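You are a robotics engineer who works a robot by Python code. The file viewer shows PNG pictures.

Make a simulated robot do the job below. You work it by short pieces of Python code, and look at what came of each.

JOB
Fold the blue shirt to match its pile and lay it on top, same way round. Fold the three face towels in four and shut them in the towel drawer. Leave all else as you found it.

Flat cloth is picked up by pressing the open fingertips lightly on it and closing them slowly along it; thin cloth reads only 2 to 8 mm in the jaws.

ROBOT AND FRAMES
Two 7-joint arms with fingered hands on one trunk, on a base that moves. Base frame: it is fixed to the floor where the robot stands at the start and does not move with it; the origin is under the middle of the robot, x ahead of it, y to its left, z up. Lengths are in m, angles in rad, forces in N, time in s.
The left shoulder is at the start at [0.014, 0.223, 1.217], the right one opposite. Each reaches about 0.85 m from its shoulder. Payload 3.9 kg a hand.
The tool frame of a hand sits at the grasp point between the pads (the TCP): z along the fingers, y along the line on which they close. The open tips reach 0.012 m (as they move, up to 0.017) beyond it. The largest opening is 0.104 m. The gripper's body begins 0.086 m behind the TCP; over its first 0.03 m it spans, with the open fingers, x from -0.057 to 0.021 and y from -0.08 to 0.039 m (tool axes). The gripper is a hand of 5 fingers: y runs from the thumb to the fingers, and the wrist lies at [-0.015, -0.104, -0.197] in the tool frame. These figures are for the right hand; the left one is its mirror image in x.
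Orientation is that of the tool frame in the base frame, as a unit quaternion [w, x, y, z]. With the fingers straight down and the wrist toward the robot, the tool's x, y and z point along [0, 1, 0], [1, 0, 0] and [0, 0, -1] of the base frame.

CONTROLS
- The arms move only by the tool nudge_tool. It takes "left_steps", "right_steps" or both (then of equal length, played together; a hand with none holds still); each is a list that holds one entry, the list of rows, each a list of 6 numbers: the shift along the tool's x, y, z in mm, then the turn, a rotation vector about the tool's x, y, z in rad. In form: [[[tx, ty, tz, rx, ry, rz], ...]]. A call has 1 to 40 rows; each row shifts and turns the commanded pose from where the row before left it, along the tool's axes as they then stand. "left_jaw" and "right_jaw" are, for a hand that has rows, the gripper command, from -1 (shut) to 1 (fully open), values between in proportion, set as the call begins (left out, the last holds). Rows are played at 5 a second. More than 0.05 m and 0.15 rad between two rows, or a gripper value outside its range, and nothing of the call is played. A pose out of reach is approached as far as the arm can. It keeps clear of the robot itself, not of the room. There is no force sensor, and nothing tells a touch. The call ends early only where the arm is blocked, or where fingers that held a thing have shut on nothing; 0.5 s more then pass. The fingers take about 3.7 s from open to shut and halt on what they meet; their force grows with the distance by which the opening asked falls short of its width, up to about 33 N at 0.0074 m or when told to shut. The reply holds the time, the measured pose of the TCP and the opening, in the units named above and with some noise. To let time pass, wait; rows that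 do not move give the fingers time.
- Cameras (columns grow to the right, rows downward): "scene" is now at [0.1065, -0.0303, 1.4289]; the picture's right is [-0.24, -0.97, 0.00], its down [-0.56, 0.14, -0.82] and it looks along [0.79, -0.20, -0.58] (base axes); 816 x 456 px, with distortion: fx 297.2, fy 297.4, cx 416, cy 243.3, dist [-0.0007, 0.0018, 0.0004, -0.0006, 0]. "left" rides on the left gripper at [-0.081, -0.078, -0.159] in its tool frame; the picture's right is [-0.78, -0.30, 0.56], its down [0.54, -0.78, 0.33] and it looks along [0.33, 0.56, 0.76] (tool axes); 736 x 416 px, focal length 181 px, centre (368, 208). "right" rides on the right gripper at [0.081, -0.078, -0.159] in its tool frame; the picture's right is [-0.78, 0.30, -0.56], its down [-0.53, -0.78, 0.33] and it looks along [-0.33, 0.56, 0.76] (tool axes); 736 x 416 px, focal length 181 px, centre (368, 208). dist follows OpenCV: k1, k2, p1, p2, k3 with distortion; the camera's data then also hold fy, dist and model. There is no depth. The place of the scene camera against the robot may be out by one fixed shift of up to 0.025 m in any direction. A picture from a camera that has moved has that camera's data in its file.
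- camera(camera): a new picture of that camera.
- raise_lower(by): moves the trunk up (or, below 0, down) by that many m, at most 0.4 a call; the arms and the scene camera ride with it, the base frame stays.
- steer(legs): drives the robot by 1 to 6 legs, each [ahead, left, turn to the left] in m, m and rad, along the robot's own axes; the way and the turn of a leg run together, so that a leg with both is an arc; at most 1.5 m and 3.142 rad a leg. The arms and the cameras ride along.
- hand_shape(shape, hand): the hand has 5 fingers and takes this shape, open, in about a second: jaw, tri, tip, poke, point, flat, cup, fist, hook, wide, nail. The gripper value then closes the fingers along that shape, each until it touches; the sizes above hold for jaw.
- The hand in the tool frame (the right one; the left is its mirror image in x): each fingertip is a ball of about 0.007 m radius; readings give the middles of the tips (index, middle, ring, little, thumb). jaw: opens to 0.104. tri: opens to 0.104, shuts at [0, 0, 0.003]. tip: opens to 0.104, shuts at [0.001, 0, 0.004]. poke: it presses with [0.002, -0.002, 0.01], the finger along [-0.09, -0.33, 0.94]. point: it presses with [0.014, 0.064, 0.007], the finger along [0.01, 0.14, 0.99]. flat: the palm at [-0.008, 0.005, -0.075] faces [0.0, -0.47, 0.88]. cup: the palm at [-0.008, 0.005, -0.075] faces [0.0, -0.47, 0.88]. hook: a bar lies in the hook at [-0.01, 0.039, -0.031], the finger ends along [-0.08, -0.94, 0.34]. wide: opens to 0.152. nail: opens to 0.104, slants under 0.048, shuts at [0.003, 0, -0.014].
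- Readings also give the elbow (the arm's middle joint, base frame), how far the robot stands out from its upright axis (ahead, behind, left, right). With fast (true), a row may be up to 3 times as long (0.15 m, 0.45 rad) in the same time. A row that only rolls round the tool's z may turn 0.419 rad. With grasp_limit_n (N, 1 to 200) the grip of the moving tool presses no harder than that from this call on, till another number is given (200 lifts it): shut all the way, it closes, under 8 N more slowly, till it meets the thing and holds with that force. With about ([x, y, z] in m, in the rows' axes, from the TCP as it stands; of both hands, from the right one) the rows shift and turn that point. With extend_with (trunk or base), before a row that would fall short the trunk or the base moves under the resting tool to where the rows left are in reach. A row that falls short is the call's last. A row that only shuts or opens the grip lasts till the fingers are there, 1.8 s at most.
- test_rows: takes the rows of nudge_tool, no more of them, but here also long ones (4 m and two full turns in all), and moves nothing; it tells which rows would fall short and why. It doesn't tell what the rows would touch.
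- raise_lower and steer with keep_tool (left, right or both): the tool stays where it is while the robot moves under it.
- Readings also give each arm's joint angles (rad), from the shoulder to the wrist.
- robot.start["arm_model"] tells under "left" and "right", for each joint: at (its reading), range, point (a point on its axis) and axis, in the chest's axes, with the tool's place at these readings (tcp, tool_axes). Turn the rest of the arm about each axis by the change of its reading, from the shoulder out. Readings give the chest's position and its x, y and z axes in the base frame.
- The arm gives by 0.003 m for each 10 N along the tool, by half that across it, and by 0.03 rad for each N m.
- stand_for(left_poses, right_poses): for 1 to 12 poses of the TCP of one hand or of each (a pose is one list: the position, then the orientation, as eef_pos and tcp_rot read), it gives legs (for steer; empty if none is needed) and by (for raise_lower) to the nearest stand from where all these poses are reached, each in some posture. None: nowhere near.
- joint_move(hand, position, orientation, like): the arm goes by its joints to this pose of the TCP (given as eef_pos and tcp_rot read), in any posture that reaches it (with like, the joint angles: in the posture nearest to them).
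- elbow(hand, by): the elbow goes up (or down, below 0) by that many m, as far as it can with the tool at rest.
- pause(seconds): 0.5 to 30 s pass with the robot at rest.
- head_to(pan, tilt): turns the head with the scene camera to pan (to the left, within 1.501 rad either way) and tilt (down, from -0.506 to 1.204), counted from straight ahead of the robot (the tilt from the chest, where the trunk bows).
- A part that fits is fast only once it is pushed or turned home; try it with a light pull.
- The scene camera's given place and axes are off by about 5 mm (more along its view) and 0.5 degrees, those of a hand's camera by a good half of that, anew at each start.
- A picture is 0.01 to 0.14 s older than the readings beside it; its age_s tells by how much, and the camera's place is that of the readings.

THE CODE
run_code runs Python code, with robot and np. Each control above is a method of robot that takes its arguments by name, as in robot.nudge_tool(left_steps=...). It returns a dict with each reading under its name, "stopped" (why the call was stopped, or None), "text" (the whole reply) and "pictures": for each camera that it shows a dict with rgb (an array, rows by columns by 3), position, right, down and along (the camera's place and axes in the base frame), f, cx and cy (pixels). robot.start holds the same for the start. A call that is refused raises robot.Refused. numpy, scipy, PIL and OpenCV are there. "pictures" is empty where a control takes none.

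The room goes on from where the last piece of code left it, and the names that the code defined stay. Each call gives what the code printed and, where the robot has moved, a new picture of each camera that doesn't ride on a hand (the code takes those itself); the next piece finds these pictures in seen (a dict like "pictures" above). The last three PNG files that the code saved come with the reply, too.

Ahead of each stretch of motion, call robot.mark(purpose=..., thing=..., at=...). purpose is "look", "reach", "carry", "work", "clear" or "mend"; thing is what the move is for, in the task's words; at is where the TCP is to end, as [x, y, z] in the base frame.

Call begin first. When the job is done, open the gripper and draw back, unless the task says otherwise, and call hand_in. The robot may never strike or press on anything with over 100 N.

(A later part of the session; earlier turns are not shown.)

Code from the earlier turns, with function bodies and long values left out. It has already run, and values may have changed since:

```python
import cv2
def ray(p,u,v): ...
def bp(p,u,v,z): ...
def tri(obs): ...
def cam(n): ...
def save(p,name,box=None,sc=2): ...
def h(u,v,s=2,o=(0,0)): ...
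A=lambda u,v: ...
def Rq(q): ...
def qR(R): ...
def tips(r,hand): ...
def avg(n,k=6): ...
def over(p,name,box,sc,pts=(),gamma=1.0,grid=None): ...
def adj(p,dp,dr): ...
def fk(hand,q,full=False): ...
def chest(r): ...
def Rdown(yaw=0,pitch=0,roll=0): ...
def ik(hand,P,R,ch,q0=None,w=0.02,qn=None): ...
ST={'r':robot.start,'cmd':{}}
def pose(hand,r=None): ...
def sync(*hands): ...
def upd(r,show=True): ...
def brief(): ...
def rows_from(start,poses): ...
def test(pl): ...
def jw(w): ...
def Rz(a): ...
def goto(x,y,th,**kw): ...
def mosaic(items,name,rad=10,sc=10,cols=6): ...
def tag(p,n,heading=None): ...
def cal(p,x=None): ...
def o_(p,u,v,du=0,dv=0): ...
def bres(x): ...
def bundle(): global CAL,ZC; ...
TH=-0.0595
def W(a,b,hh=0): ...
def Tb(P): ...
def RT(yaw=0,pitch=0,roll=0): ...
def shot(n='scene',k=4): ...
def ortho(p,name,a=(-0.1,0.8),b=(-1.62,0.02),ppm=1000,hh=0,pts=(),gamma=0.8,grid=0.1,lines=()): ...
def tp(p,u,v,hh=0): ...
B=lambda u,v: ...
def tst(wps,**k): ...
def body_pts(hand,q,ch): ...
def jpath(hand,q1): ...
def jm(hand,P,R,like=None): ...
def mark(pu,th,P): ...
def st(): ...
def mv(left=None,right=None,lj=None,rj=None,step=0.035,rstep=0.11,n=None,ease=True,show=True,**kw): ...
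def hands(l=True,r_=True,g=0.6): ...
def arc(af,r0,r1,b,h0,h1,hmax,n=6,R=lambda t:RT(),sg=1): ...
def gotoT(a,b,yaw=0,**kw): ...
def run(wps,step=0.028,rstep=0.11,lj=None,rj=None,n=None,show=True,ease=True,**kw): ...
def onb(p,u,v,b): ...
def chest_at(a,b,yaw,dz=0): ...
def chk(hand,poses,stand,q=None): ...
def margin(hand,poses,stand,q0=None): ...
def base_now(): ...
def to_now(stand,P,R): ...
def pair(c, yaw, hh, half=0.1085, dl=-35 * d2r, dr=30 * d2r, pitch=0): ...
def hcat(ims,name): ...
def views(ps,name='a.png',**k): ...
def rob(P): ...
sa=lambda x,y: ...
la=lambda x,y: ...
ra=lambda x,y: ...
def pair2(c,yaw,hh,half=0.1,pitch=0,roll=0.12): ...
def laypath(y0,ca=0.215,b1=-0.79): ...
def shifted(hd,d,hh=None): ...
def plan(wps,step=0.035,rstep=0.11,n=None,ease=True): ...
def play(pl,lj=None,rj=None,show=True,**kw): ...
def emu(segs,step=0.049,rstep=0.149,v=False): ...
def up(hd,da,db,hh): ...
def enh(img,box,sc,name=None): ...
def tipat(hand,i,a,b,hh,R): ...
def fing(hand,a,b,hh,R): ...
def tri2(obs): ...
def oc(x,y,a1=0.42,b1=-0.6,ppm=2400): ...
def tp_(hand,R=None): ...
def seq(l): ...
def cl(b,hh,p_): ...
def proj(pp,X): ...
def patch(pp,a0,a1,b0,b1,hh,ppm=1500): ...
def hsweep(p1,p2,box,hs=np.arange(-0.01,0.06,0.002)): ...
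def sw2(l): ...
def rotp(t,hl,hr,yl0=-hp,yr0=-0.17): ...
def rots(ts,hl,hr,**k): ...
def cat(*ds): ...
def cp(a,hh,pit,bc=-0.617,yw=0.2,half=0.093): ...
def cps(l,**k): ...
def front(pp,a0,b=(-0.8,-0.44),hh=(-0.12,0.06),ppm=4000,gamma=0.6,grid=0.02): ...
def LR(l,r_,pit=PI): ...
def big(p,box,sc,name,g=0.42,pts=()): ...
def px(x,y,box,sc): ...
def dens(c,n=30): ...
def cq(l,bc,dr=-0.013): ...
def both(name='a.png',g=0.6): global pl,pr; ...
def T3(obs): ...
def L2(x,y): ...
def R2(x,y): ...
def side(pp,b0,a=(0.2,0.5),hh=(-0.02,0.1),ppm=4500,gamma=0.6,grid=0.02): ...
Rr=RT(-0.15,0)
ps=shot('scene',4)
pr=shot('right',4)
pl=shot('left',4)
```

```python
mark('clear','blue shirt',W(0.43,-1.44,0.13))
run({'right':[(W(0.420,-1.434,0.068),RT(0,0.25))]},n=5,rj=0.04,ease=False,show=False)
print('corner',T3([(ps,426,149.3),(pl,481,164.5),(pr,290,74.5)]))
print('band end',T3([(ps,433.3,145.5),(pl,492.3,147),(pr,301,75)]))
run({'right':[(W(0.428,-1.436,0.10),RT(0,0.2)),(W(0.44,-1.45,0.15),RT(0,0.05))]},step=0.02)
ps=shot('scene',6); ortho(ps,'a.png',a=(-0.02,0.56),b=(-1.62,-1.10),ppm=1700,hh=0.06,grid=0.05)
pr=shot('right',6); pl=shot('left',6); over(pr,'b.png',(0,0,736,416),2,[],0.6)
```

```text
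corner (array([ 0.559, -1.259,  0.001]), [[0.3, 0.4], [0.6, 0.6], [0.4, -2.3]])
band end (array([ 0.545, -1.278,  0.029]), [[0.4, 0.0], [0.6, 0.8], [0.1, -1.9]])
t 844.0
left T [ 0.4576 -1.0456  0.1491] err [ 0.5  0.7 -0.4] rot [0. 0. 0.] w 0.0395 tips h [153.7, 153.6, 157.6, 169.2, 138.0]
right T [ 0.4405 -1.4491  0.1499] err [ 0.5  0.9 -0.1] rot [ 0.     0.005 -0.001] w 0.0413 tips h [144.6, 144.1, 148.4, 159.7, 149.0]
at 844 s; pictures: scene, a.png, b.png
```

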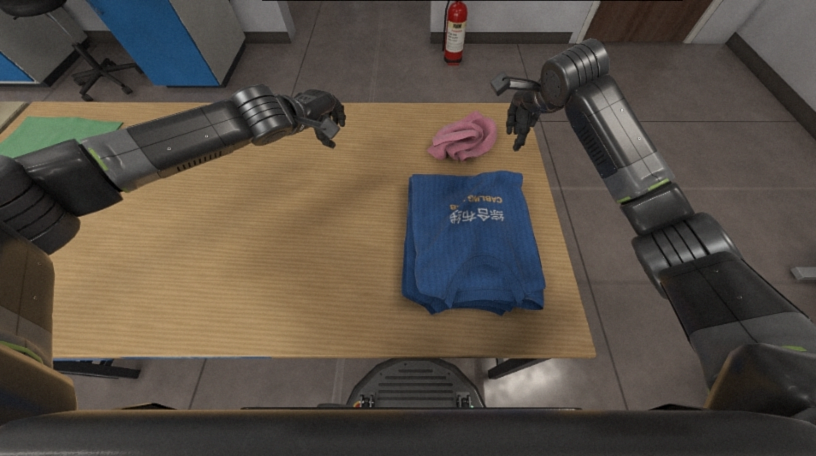

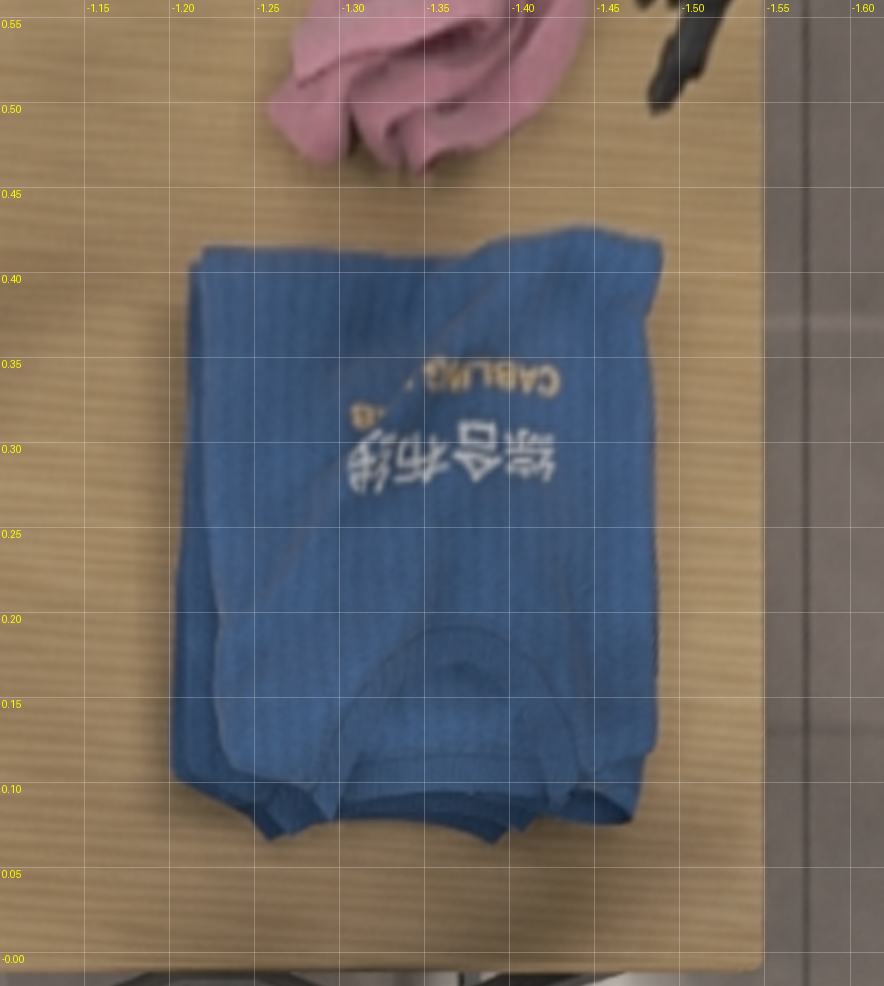

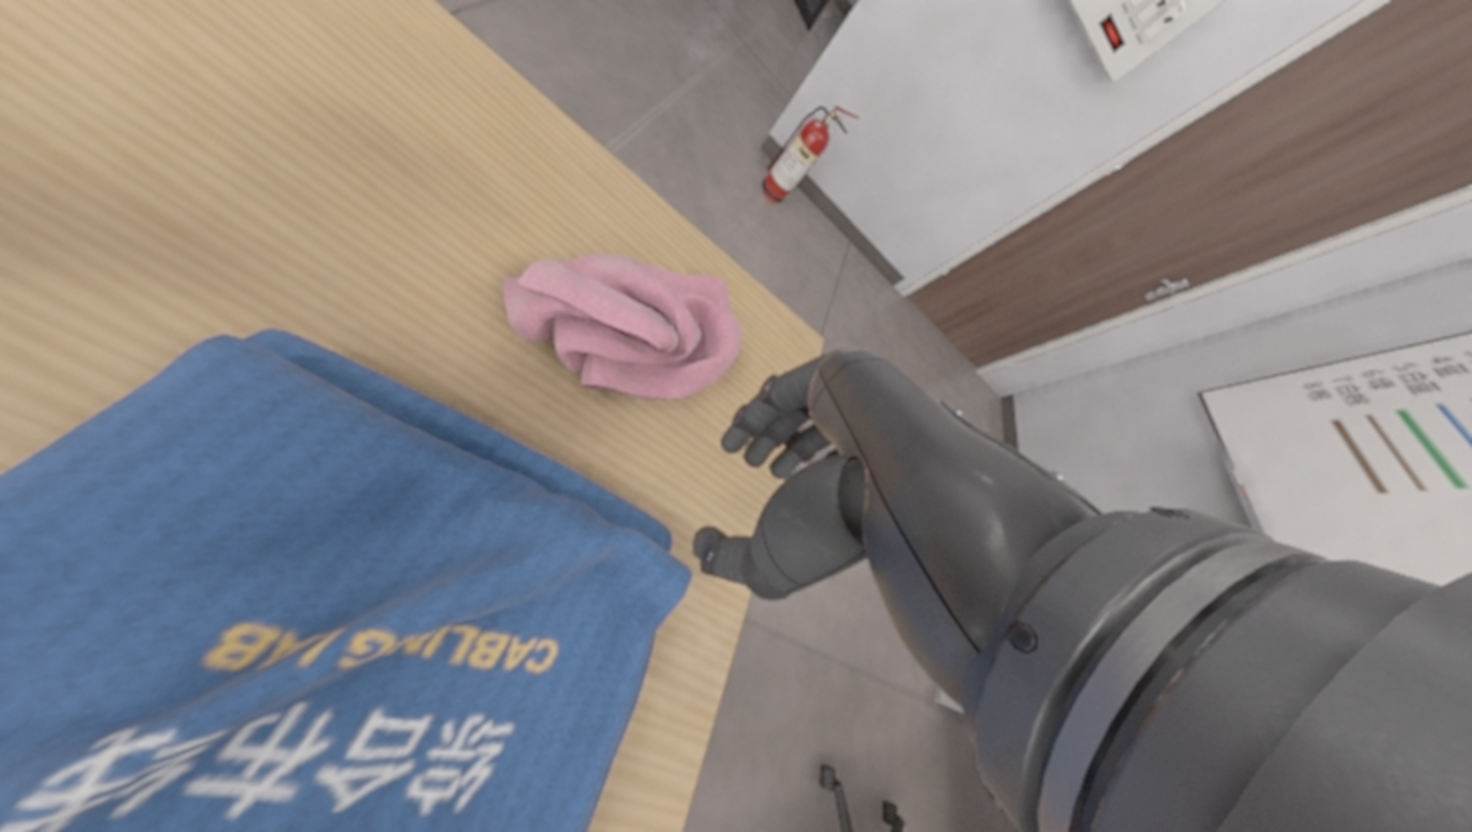

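```python
print('far right',T3([(ps,522,173),R2(688,570+832)]), 'far left',T3([(ps,412,174),R2(218,336+832),(pl,561,192)]))
hs=np.arange(0.03,0.105,0.002)
def hmap(p1,p2,a,b,hs,ppm=800,win=15):
    best=None;C=[]
    for hh_ in hs:
        A=cv2.cvtColor(ortho(p1,None,a=a,b=b,ppm=ppm,hh=hh_),cv2.COLOR_RGB2GRAY).astype(np.float32)
        B=cv2.cvtColor(ortho(p2,None,a=a,b=b,ppm=ppm,hh=hh_),cv2.COLOR_RGB2GRAY).astype(np.float32)
        B=cv2.GaussianBlur(B,(0,0),1.2)
        f=lambda x:cv2.GaussianBlur(x,(0,0),win/2)
        A=A-f(A);B=B-f(B)
        C.append(f(A*B)/np.sqrt(f(A*A)*f(B*B)+1e-3))
    C=np.array(C); return hs[C.argmax(0)],C.max(0)
Hm,Cm=hmap(ps,pr,(0.24,0.38),(-1.45,-1.28),hs,win=10)
print(np.round(np.where(Cm>0.6,Hm*1000,0)[4::10,4::10]).astype(int))
over(pl,'a.png',(500,20,736,330),4,[],0.6)
```

```text
far right (array([ 0.407, -1.483,  0.07 ]), [[-1.1, 0.3], [1.8, 0.7]]) far left (array([ 0.411, -1.22 ,  0.06 ]), [[0.4, 0.6], [-2.0, -0.2], [-2.2, -0.9]])
[[ 64  64  50  48  46   0 102   0  78  76  64  60  58  56]
 [  0  56  52  50   0   0   0  78   0  66  60  58  56  56]
 [ 90  84  56   0   0  80   0  68  68  66  60  58  56  56]
 [ 90   0  62   0  78  80   0  68  66  64  60  58  56  54]
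 [ 62  62  62  62  78  80   0  66  66  64  58  56  56  54]
 [ 62  64  64   0  78  78  68  70  68   0  58  56  54  54]
 [  0   0   0   0  66  64  68  70  68  60   0  56  56  54]
 [  0  78  80   0  64  66  70  70  64  62  62  58  56   0]
 [  0  80  80   0  66  68  70   0  64   0   0   0   0   0]
 [  0   0  72   0  74   0   0   0   0  72  70   0   0   0]
 [  0   0  72  70  74  74   0   0   0   0   0   0   0   0]]
at 844 s; pictures: a.png
```

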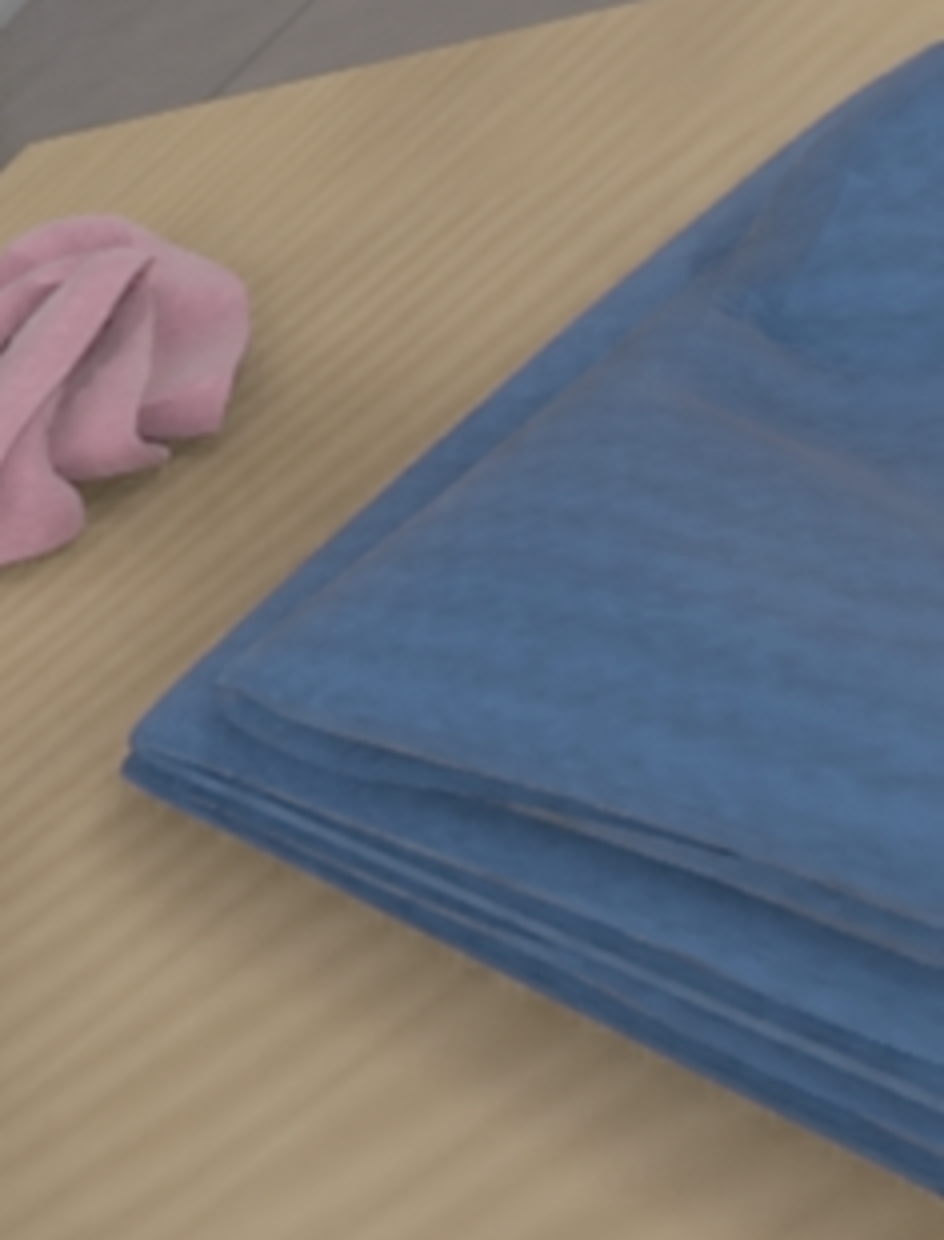

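```python
mark('mend','blue shirt',W(0.396,-1.262,0.055))
Rl=RT(0,0)
run({'left':[(W(0.43,-1.17,0.135),RT(-0.15,-0.15)),(W(0.402,-1.25,0.10),RT(-0.03,-0.02)),(W(0.397,-1.262,0.075),Rl),(W(0.397,-1.262,0.055),Rl)],
     'right':[(W(0.40,-1.475,0.17),RT(0,0.0)),(W(0.36,-1.49,0.18),RT(0,-0.05)),(W(0.35,-1.495,0.18),RT(0,-0.07)),(W(0.34,-1.50,0.18),RT(0,-0.1))]},lj=0.05,step=0.024)
hands(r_=False)
```

```text
t 847.7
left T [ 0.397  -1.2623  0.0555] err [-0.  -0.3  0.5] rot [ 0.004 -0.002  0.006] w 0.0502 tips h [50.6, 51.3, 56.0, 67.8, 53.1]
right T [ 0.3403 -1.4994  0.1801] err [0.3 0.6 0.1] rot [ 0.002 -0.001 -0.003] w 0.0413 tips h [179.0, 178.5, 183.6, 194.3, 174.8]
at 848 s; pictures: scene, h.png
```

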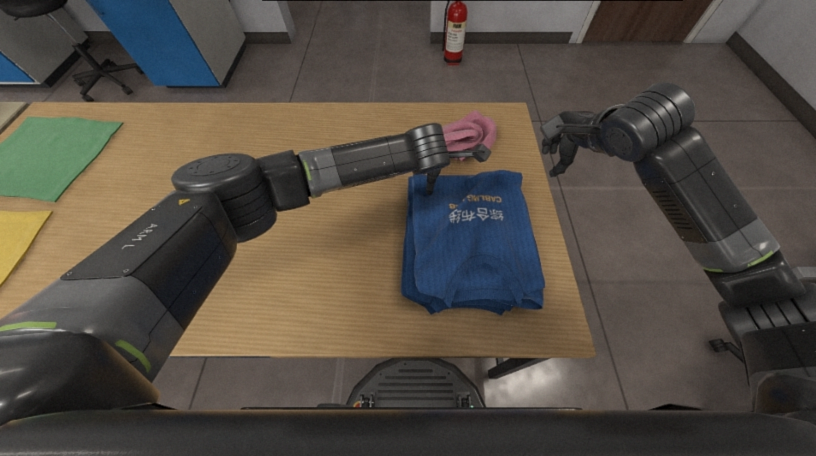

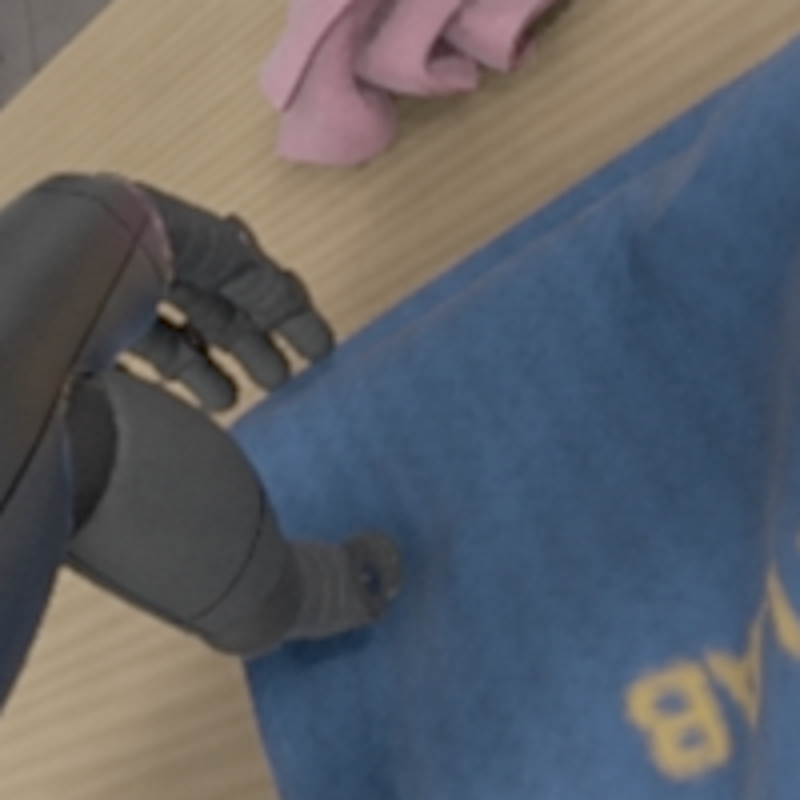

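```python
mv(left=[(W(0.393,-1.262,0.052),Rl),(W(0.385,-1.262,0.052),Rl)],n=9,ease=False,lj=0)
run({'left':[(W(0.393,-1.257,0.064),RT(0,0.06)),(W(0.410,-1.243,0.064),RT(0,0.2))]},step=0.007)
ps=shot('scene',4); ortho(ps,'a.png',a=(-0.02,0.56),b=(-1.62,-1.10),ppm=1700,hh=0.06,grid=0.05)
pr=shot('right',4); over(pr,'b.png',(0,0,500,416),2.5,[],0.6)
```

```text
t 850.1
left T [ 0.3869 -1.2625  0.0546] err [ 1.9 -0.5  2.6] rot [-0.    -0.003  0.003] w 0.0039 tips h [50.9, 50.7, 54.0, 66.2, 52.5]
right T [ 0.3402 -1.4993  0.1799] err [ 0.2  0.7 -0.1] rot [ 0.002 -0.001 -0.003] w 0.0413 tips h [178.8, 178.3, 183.4, 194.1, 174.6]
t 853.0
left T [ 0.4105 -1.2416  0.0635] err [ 0.5  1.4 -0.5] rot [-0.    -0.004  0.001] w 0.0 tips h [58.7, 59.0, 62.7, 74.5, 64.8]
right T [ 0.3402 -1.4994  0.1799] err [ 0.2  0.6 -0.1] rot [ 0.002 -0.001 -0.003] w 0.0413 tips h [178.8, 178.3, 183.4, 194.1, 174.6]
at 859 s; pictures: scene, a.png, b.png
```

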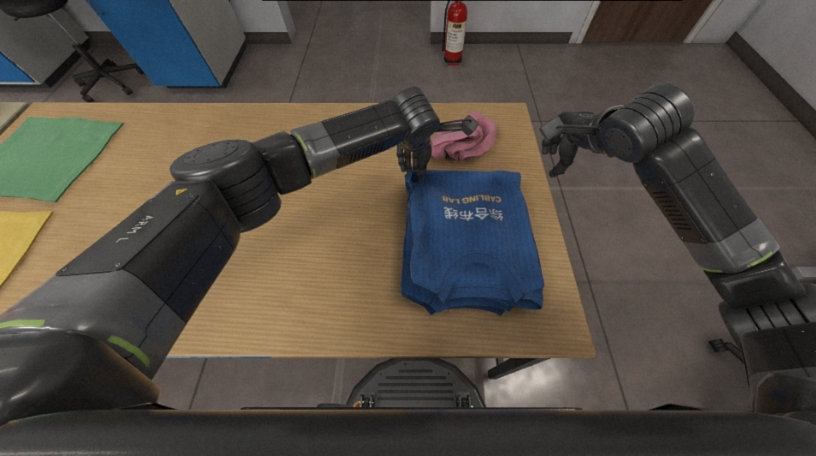

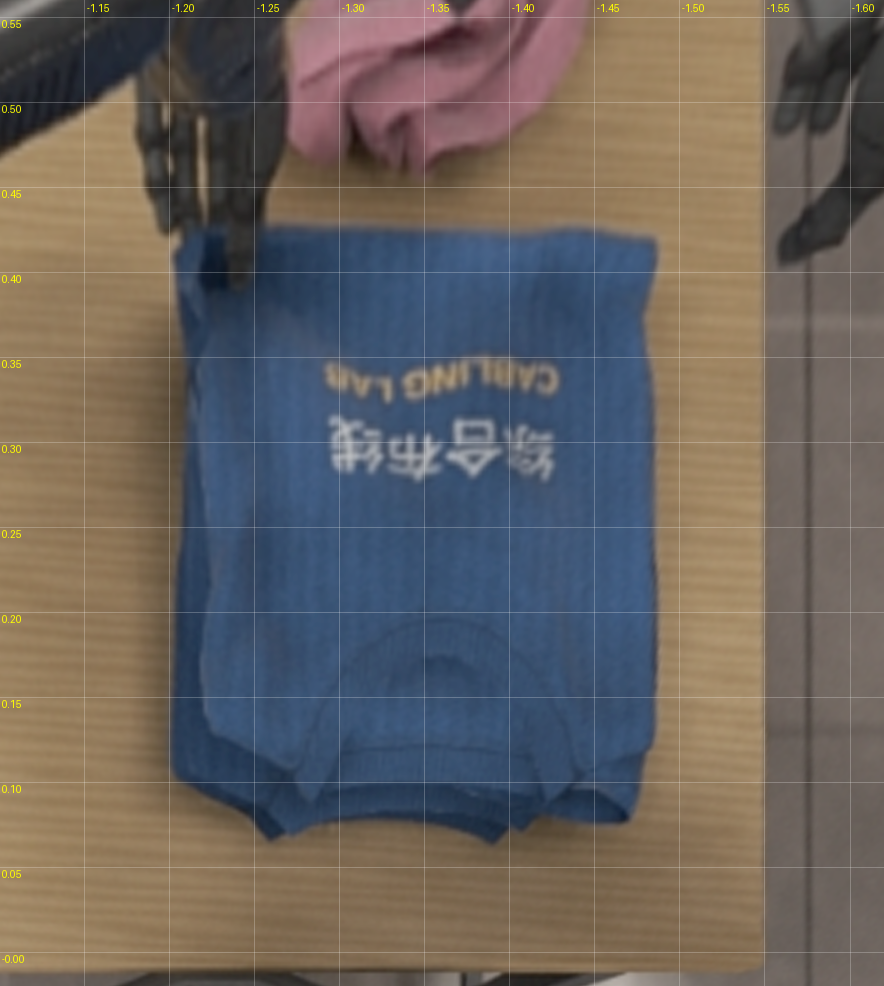

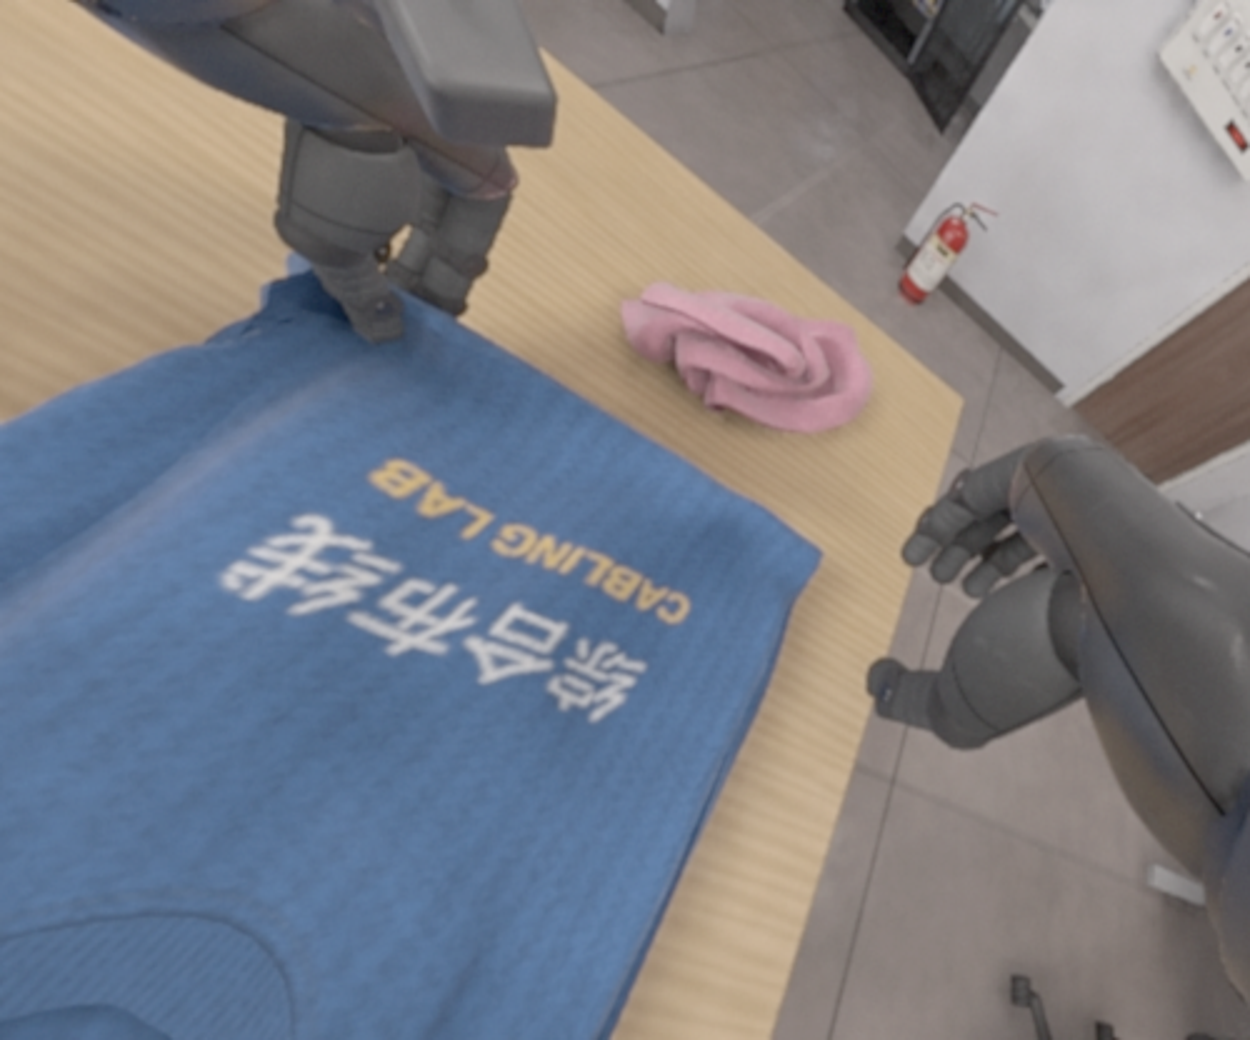

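```python
mark('clear','blue shirt',W(0.44,-1.235,0.11))
run({'left':[(W(0.428,-1.243,0.064),RT(0,0.2))]},n=5,lj=0.04,ease=False,show=False)
for yw in(0,-0.4,-0.8,-1.2,-1.57):
    out=[]
    for pit,ro in((0,0),(-0.2,0),(-0.35,0),(0,0.3),(0,-0.3),(0,0.5),(0,-0.5),(-0.15,0.4),(-0.15,-0.4)):
        n,t=emu([((-0.1642,-1.2261,-0.0035),{'left':[(W(0.46,-1.23,0.12),RT(yw/2,pit/2,ro/2)),(W(0.558,-1.272,0.012),RT(yw,pit,ro))]})])
        out.append('ok' if 'every' in t else 'X')
    print(yw,out)
print(np.round(Rz(-TH)@RT(-1.57,0,0.5),2))
```

```text
0 ['X', 'X', 'X', 'X', 'X', 'X', 'X', 'X', 'X']
-0.4 ['X', 'X', 'X', 'X', 'X', 'X', 'X', 'X', 'X']
-0.8 ['X', 'X', 'X', 'X', 'X', 'X', 'X', 'X', 'X']
-1.2 ['X', 'X', 'X', 'X', 'X', 'X', 'X', 'X', 'X']
-1.57 ['X', 'X', 'X', 'X', 'X', 'X', 'X', 'X', 'X']
[[ 0.88  0.    0.48]
 [ 0.   -1.    0.  ]
 [ 0.48  0.   -0.88]]
at 862 s; pictures: scene
```

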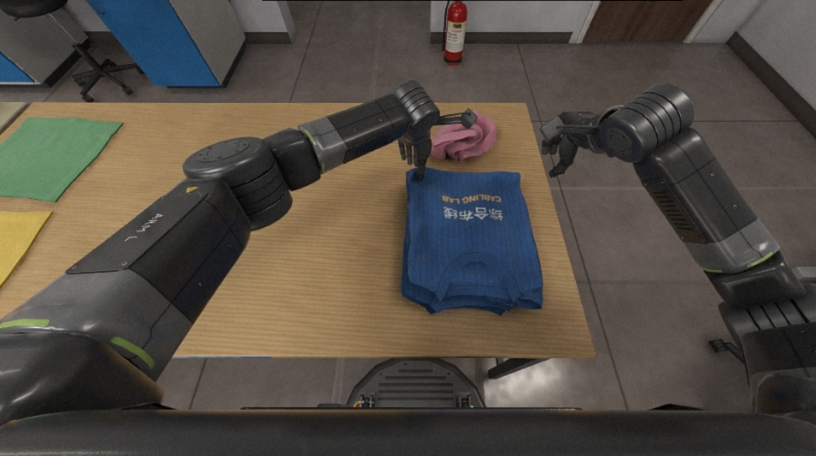

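```python
for S in[(-0.165,-1.25,-0.3),(-0.165,-1.25,-0.5),(-0.165,-1.25,-0.7)]:
  print(S)
  for yw in(0,-0.5,-1.0,-1.57):
    out=[]
    for pit,ro in((0,0),(-0.15,0),(0,0.3),(0.15,0)):
        n,t=emu([((-0.1642,-1.2261,-0.0035),{'left':[(W(0.43,-1.2,0.13),RT(0,0.1,0))]}),(S,{'left':[(W(0.558,-1.26,0.08),RT(yw,pit,ro)),(W(0.558,-1.272,0.012),RT(yw,pit,ro))]})])
        out.append('ok' if 'every' in t else 'X')
    print('  ',yw,out)
```

```text
(-0.165, -1.25, -0.3)
   0 ['ok', 'ok', 'X', 'X']
   -0.5 ['ok', 'ok', 'ok', 'X']
   -1.0 ['X', 'X', 'ok', 'X']
   -1.57 ['X', 'X', 'X', 'X']
(-0.165, -1.25, -0.5)
   0 ['ok', 'ok', 'ok', 'ok']
   -0.5 ['ok', 'ok', 'ok', 'ok']
   -1.0 ['ok', 'ok', 'ok', 'X']
   -1.57 ['X', 'X', 'ok', 'X']
(-0.165, -1.25, -0.7)
   0 ['ok', 'ok', 'ok', 'ok']
   -0.5 ['ok', 'ok', 'ok', 'ok']
   -1.0 ['ok', 'ok', 'ok', 'ok']
   -1.57 ['X', 'X', 'ok', 'X']
at 862 s; pictures: scene
```

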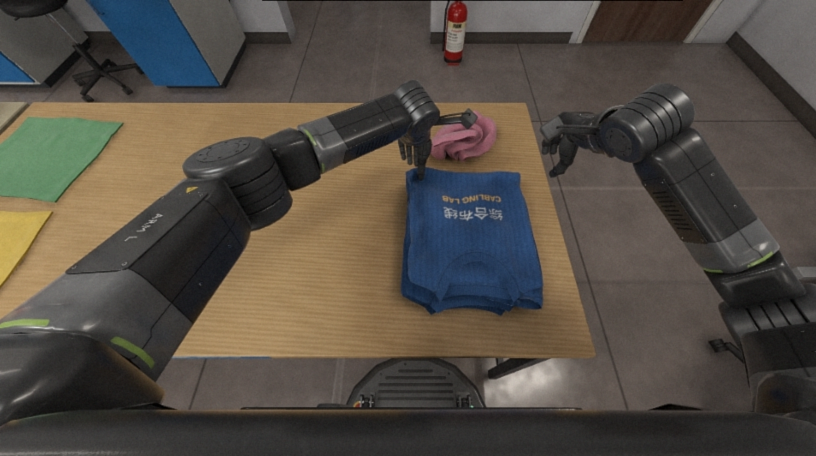

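```python
run({'left':[(W(0.436,-1.24,0.095),RT(0,0.15)),(W(0.475,-1.225,0.115),RT(-0.2,0.0)),(W(0.50,-1.21,0.10),RT(-0.45,-0.15))]},step=0.022,show=False)
mark('reach','pink face towel',W(0.555,-1.27,0.01))
gotoT(-0.165,-1.245,-0.55,keep_tool='left'); sync(); st()
pl=shot('left',8); ps=shot('scene',6)
over(pl,'a.png',(330,100,560,290),6,[],0.8,grid=10)
ortho(ps,'b.png',a=(-0.02,0.76),b=(-1.62,-1.10),ppm=1500,hh=0.06,grid=0.05)
```

```text
t 868.7 stopped None base [0.4465, -1.423, -0.601] chest [0.427, -1.4071, 1.2187] out [0.61, 0.35, 0.58, 0.53]
  left [1.1183, -1.4206, 0.884] w 0.0406 err [0. 0. 0.] q [1.03, 1.122, -1.319, 1.635, 0.667, -0.745, 0.962] el [0.862, -1.088, 1.139]
  right [0.7133, -1.9328, 0.9644] w 0.0413 err [0. 0. 0.] q [0.606, 0.803, -0.494, 1.972, 0.593, -1.403, 0.637] el [0.323, -1.884, 1.034]
robot T [-0.1693 -1.2466] -0.5415
left T [ 0.5012 -1.2042  0.1   ] err [0. 0. 0.] rot [0. 0. 0.] w 0.0406 tips h [100.4, 100.4, 103.5, 115.8, 92.7]
right T [ 0.1274 -1.7396  0.1804] err [0. 0. 0.] rot [0. 0. 0.] w 0.0413 tips h [179.3, 178.8, 184.0, 194.7, 175.1]
at 869 s; pictures: scene, a.png, b.png
```

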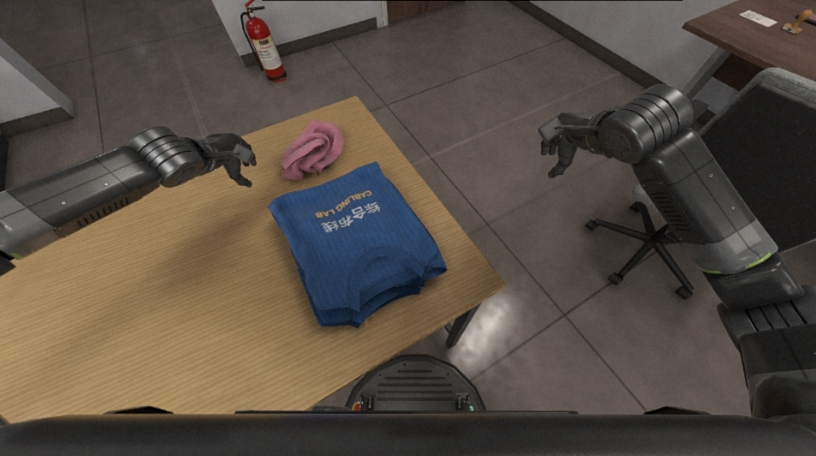

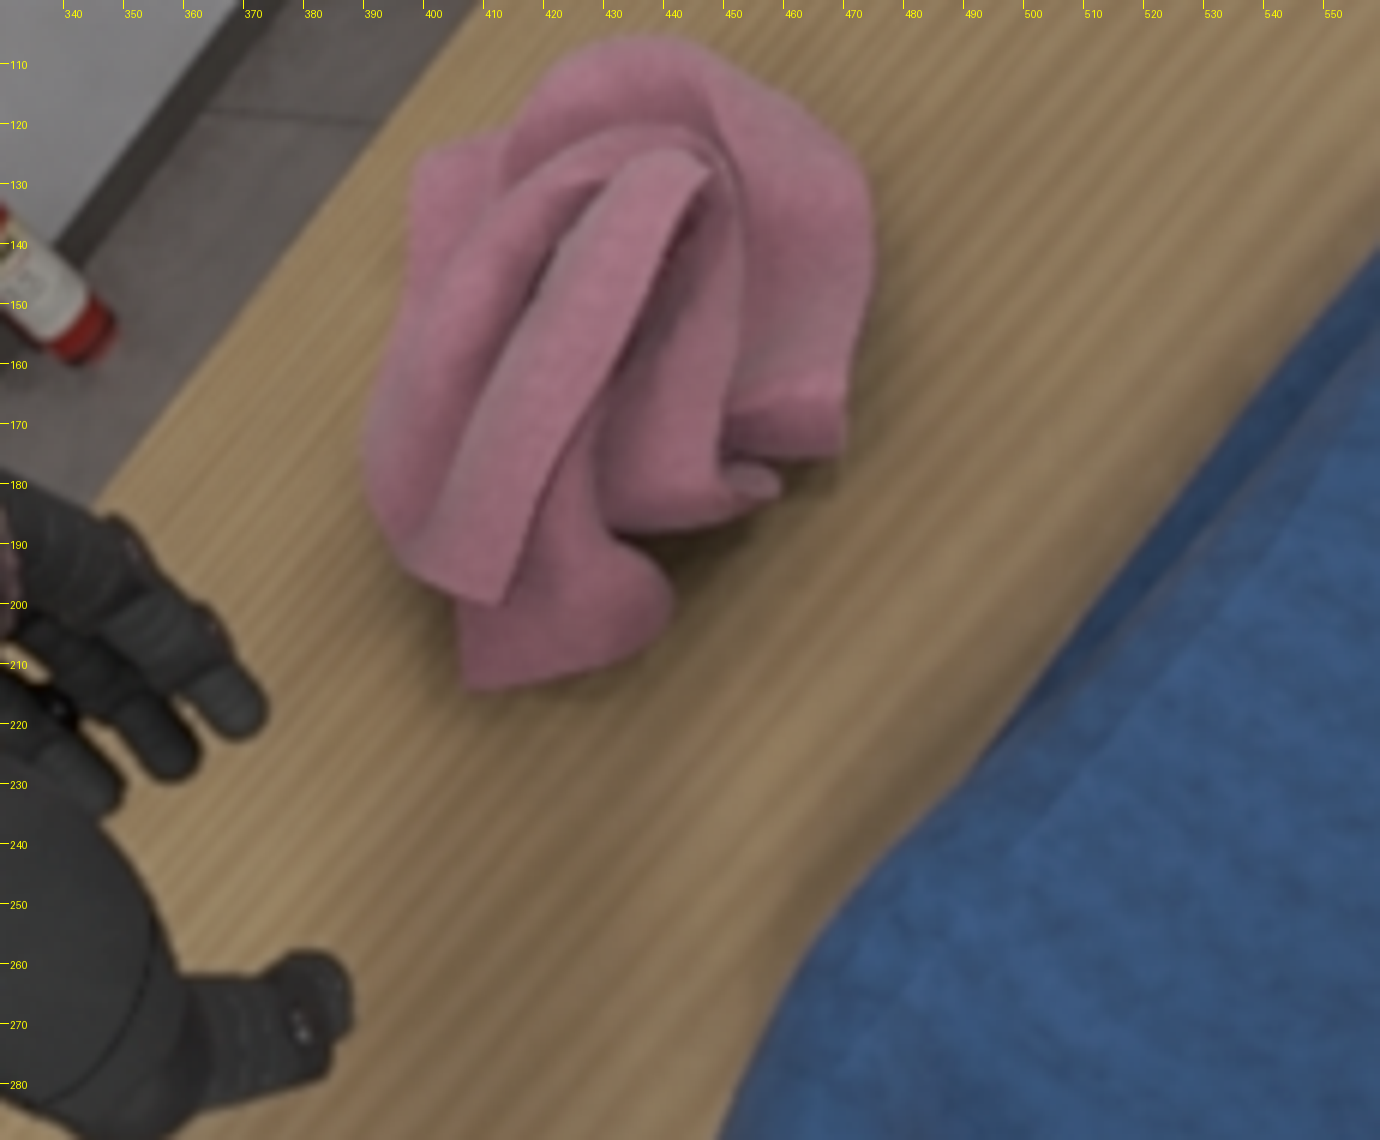

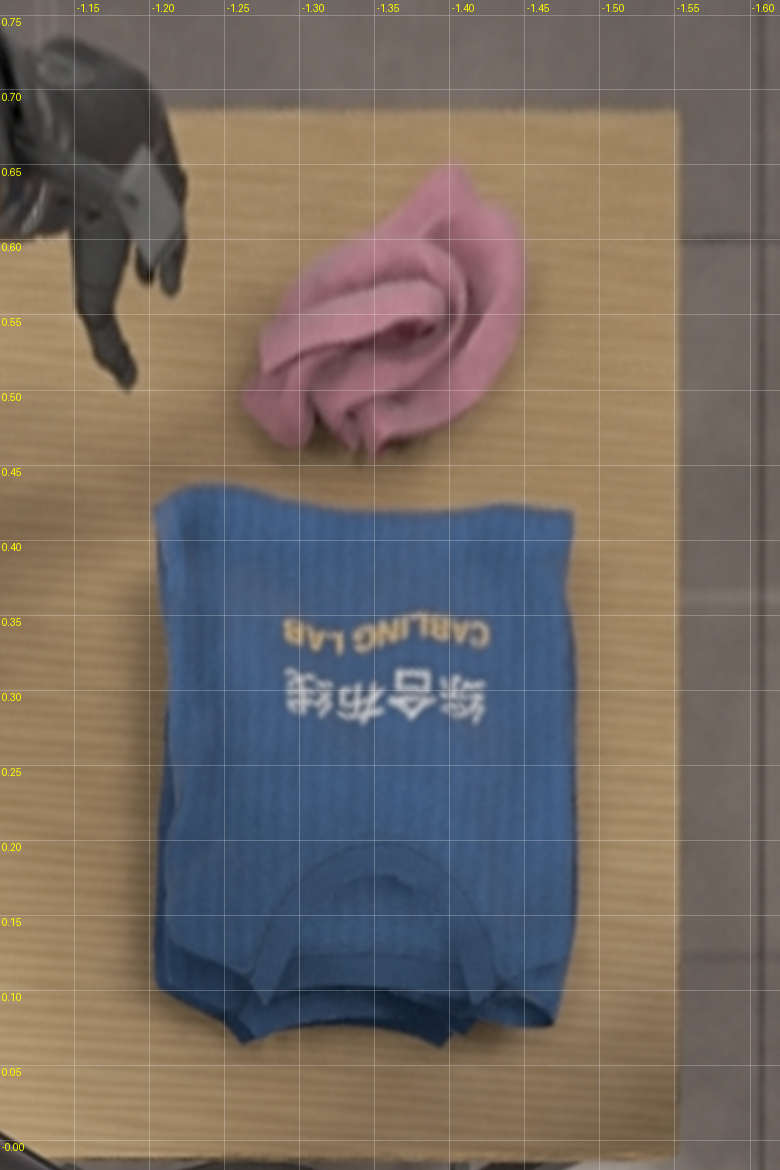

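```python
over(ps,'a.png',(270,112,355,190),13,[],0.8,grid=5)
ortho(pl,'b.png',a=(0.47,0.66),b=(-1.40,-1.22),ppm=5000,hh=0.002,grid=0.02)
ortho(ps,'c.png',a=(0.47,0.66),b=(-1.40,-1.22),ppm=5000,hh=0.002,grid=0.02)
```

```text
at 869 s; pictures: a.png, b.png, c.png
```

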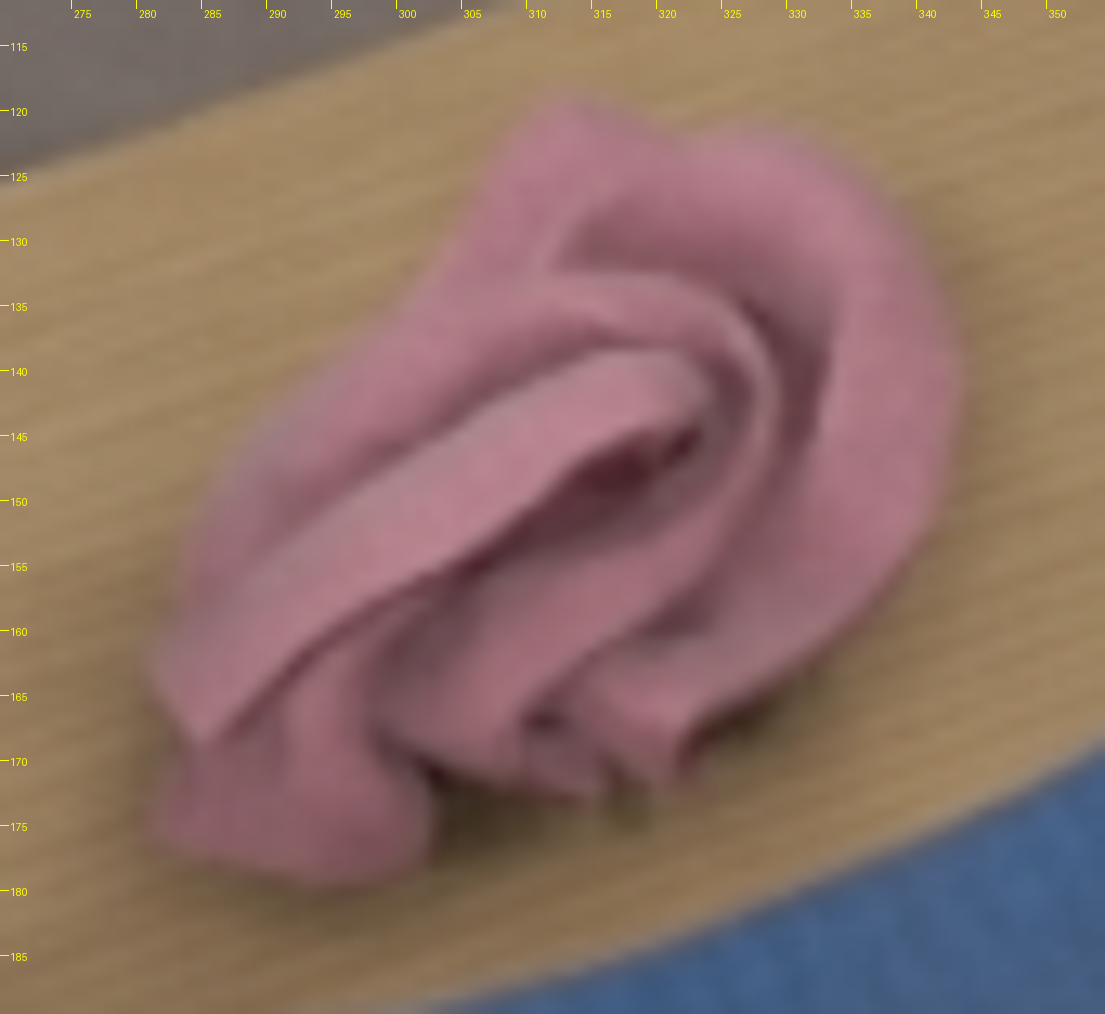

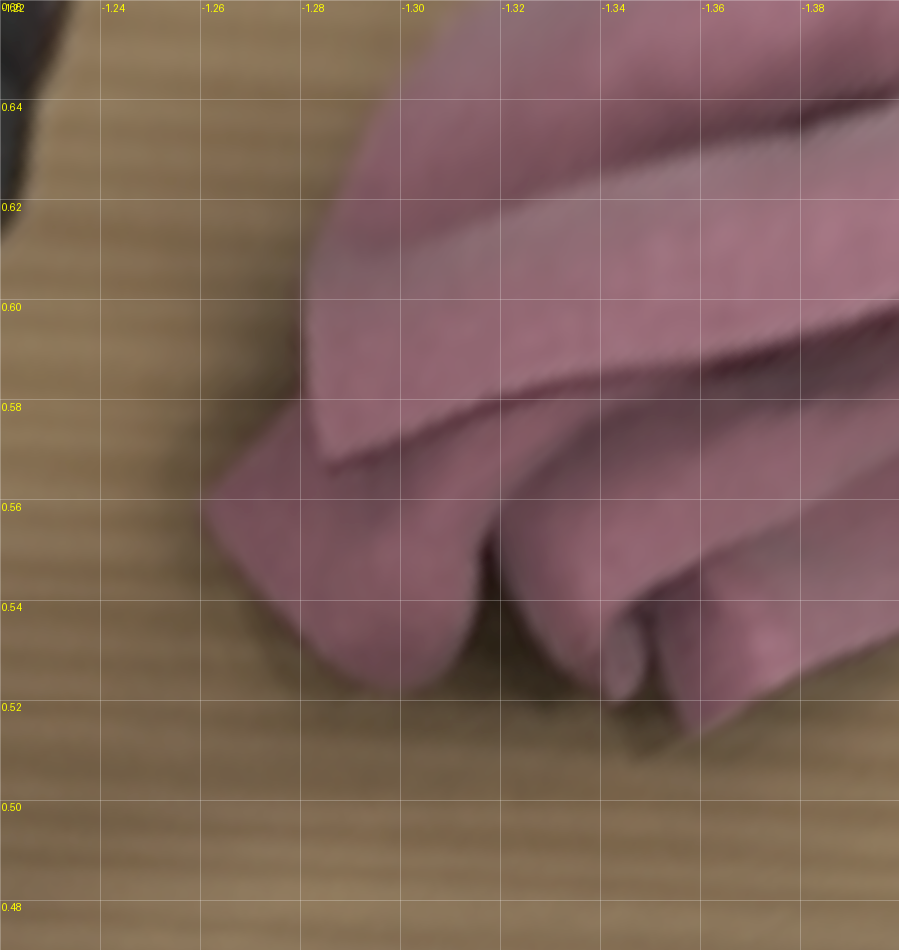

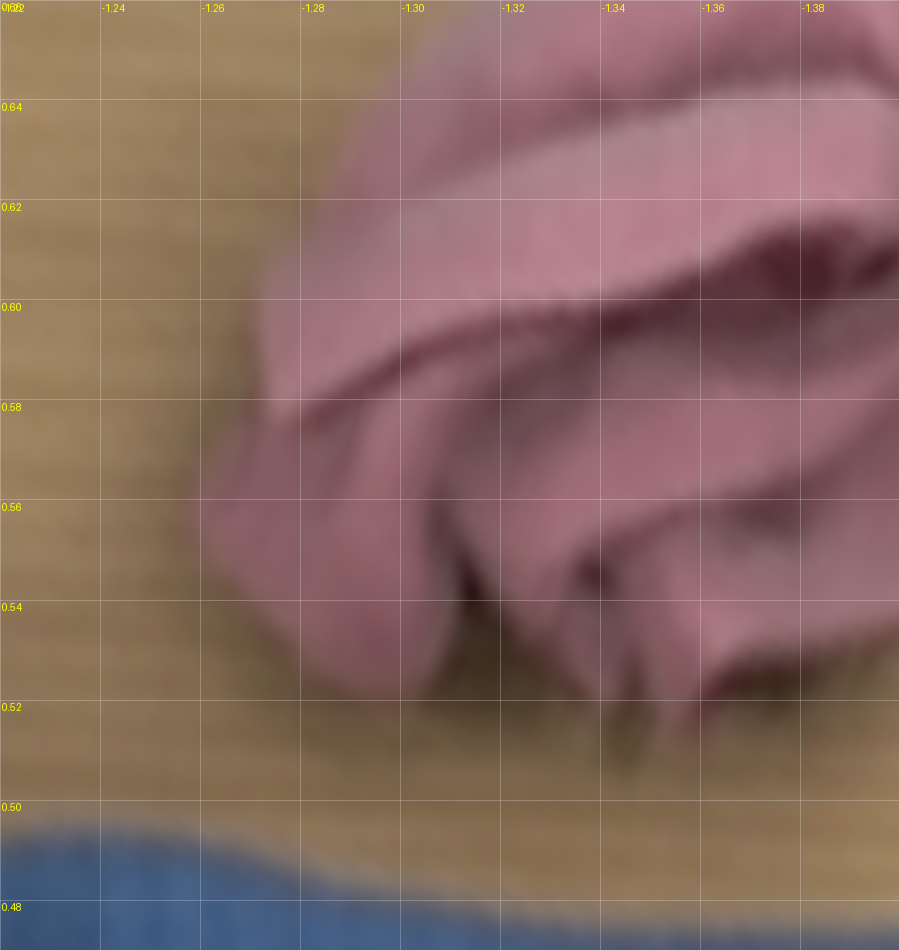

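```python
Rl=RT(0.38,0,0)
wp={'left':[(W(0.535,-1.24,0.065),RT(0.1,-0.05)),(W(0.556,-1.266,0.035),Rl),(W(0.556,-1.272,0.016),Rl)]}
try:
    run(wp,lj=0.034,step=0.016)
    hands(r_=False)
    pl=shot('left',6); ortho(pl,'b.png',a=(0.47,0.66),b=(-1.40,-1.22),ppm=5000,hh=0.002,grid=0.02,pts=[Tb(x) for x in tips(ST['r'],'left')])
except RuntimeError as e: print(e)
```

```text
t 872.0
left T [ 0.5551 -1.2735  0.0163] err [-0.9 -1.5  0.3] rot [ 0.002 -0.001 -0.001] w 0.0335 tips h [12.4, 12.0, 16.7, 28.4, 13.7]
right T [ 0.1274 -1.7402  0.1801] err [ 0.  -0.6 -0.3] rot [ 0.001 -0.002  0.   ] w 0.0413 tips h [179.0, 178.5, 183.6, 194.3, 174.8]
at 872 s; pictures: scene, h.png, b.png
```

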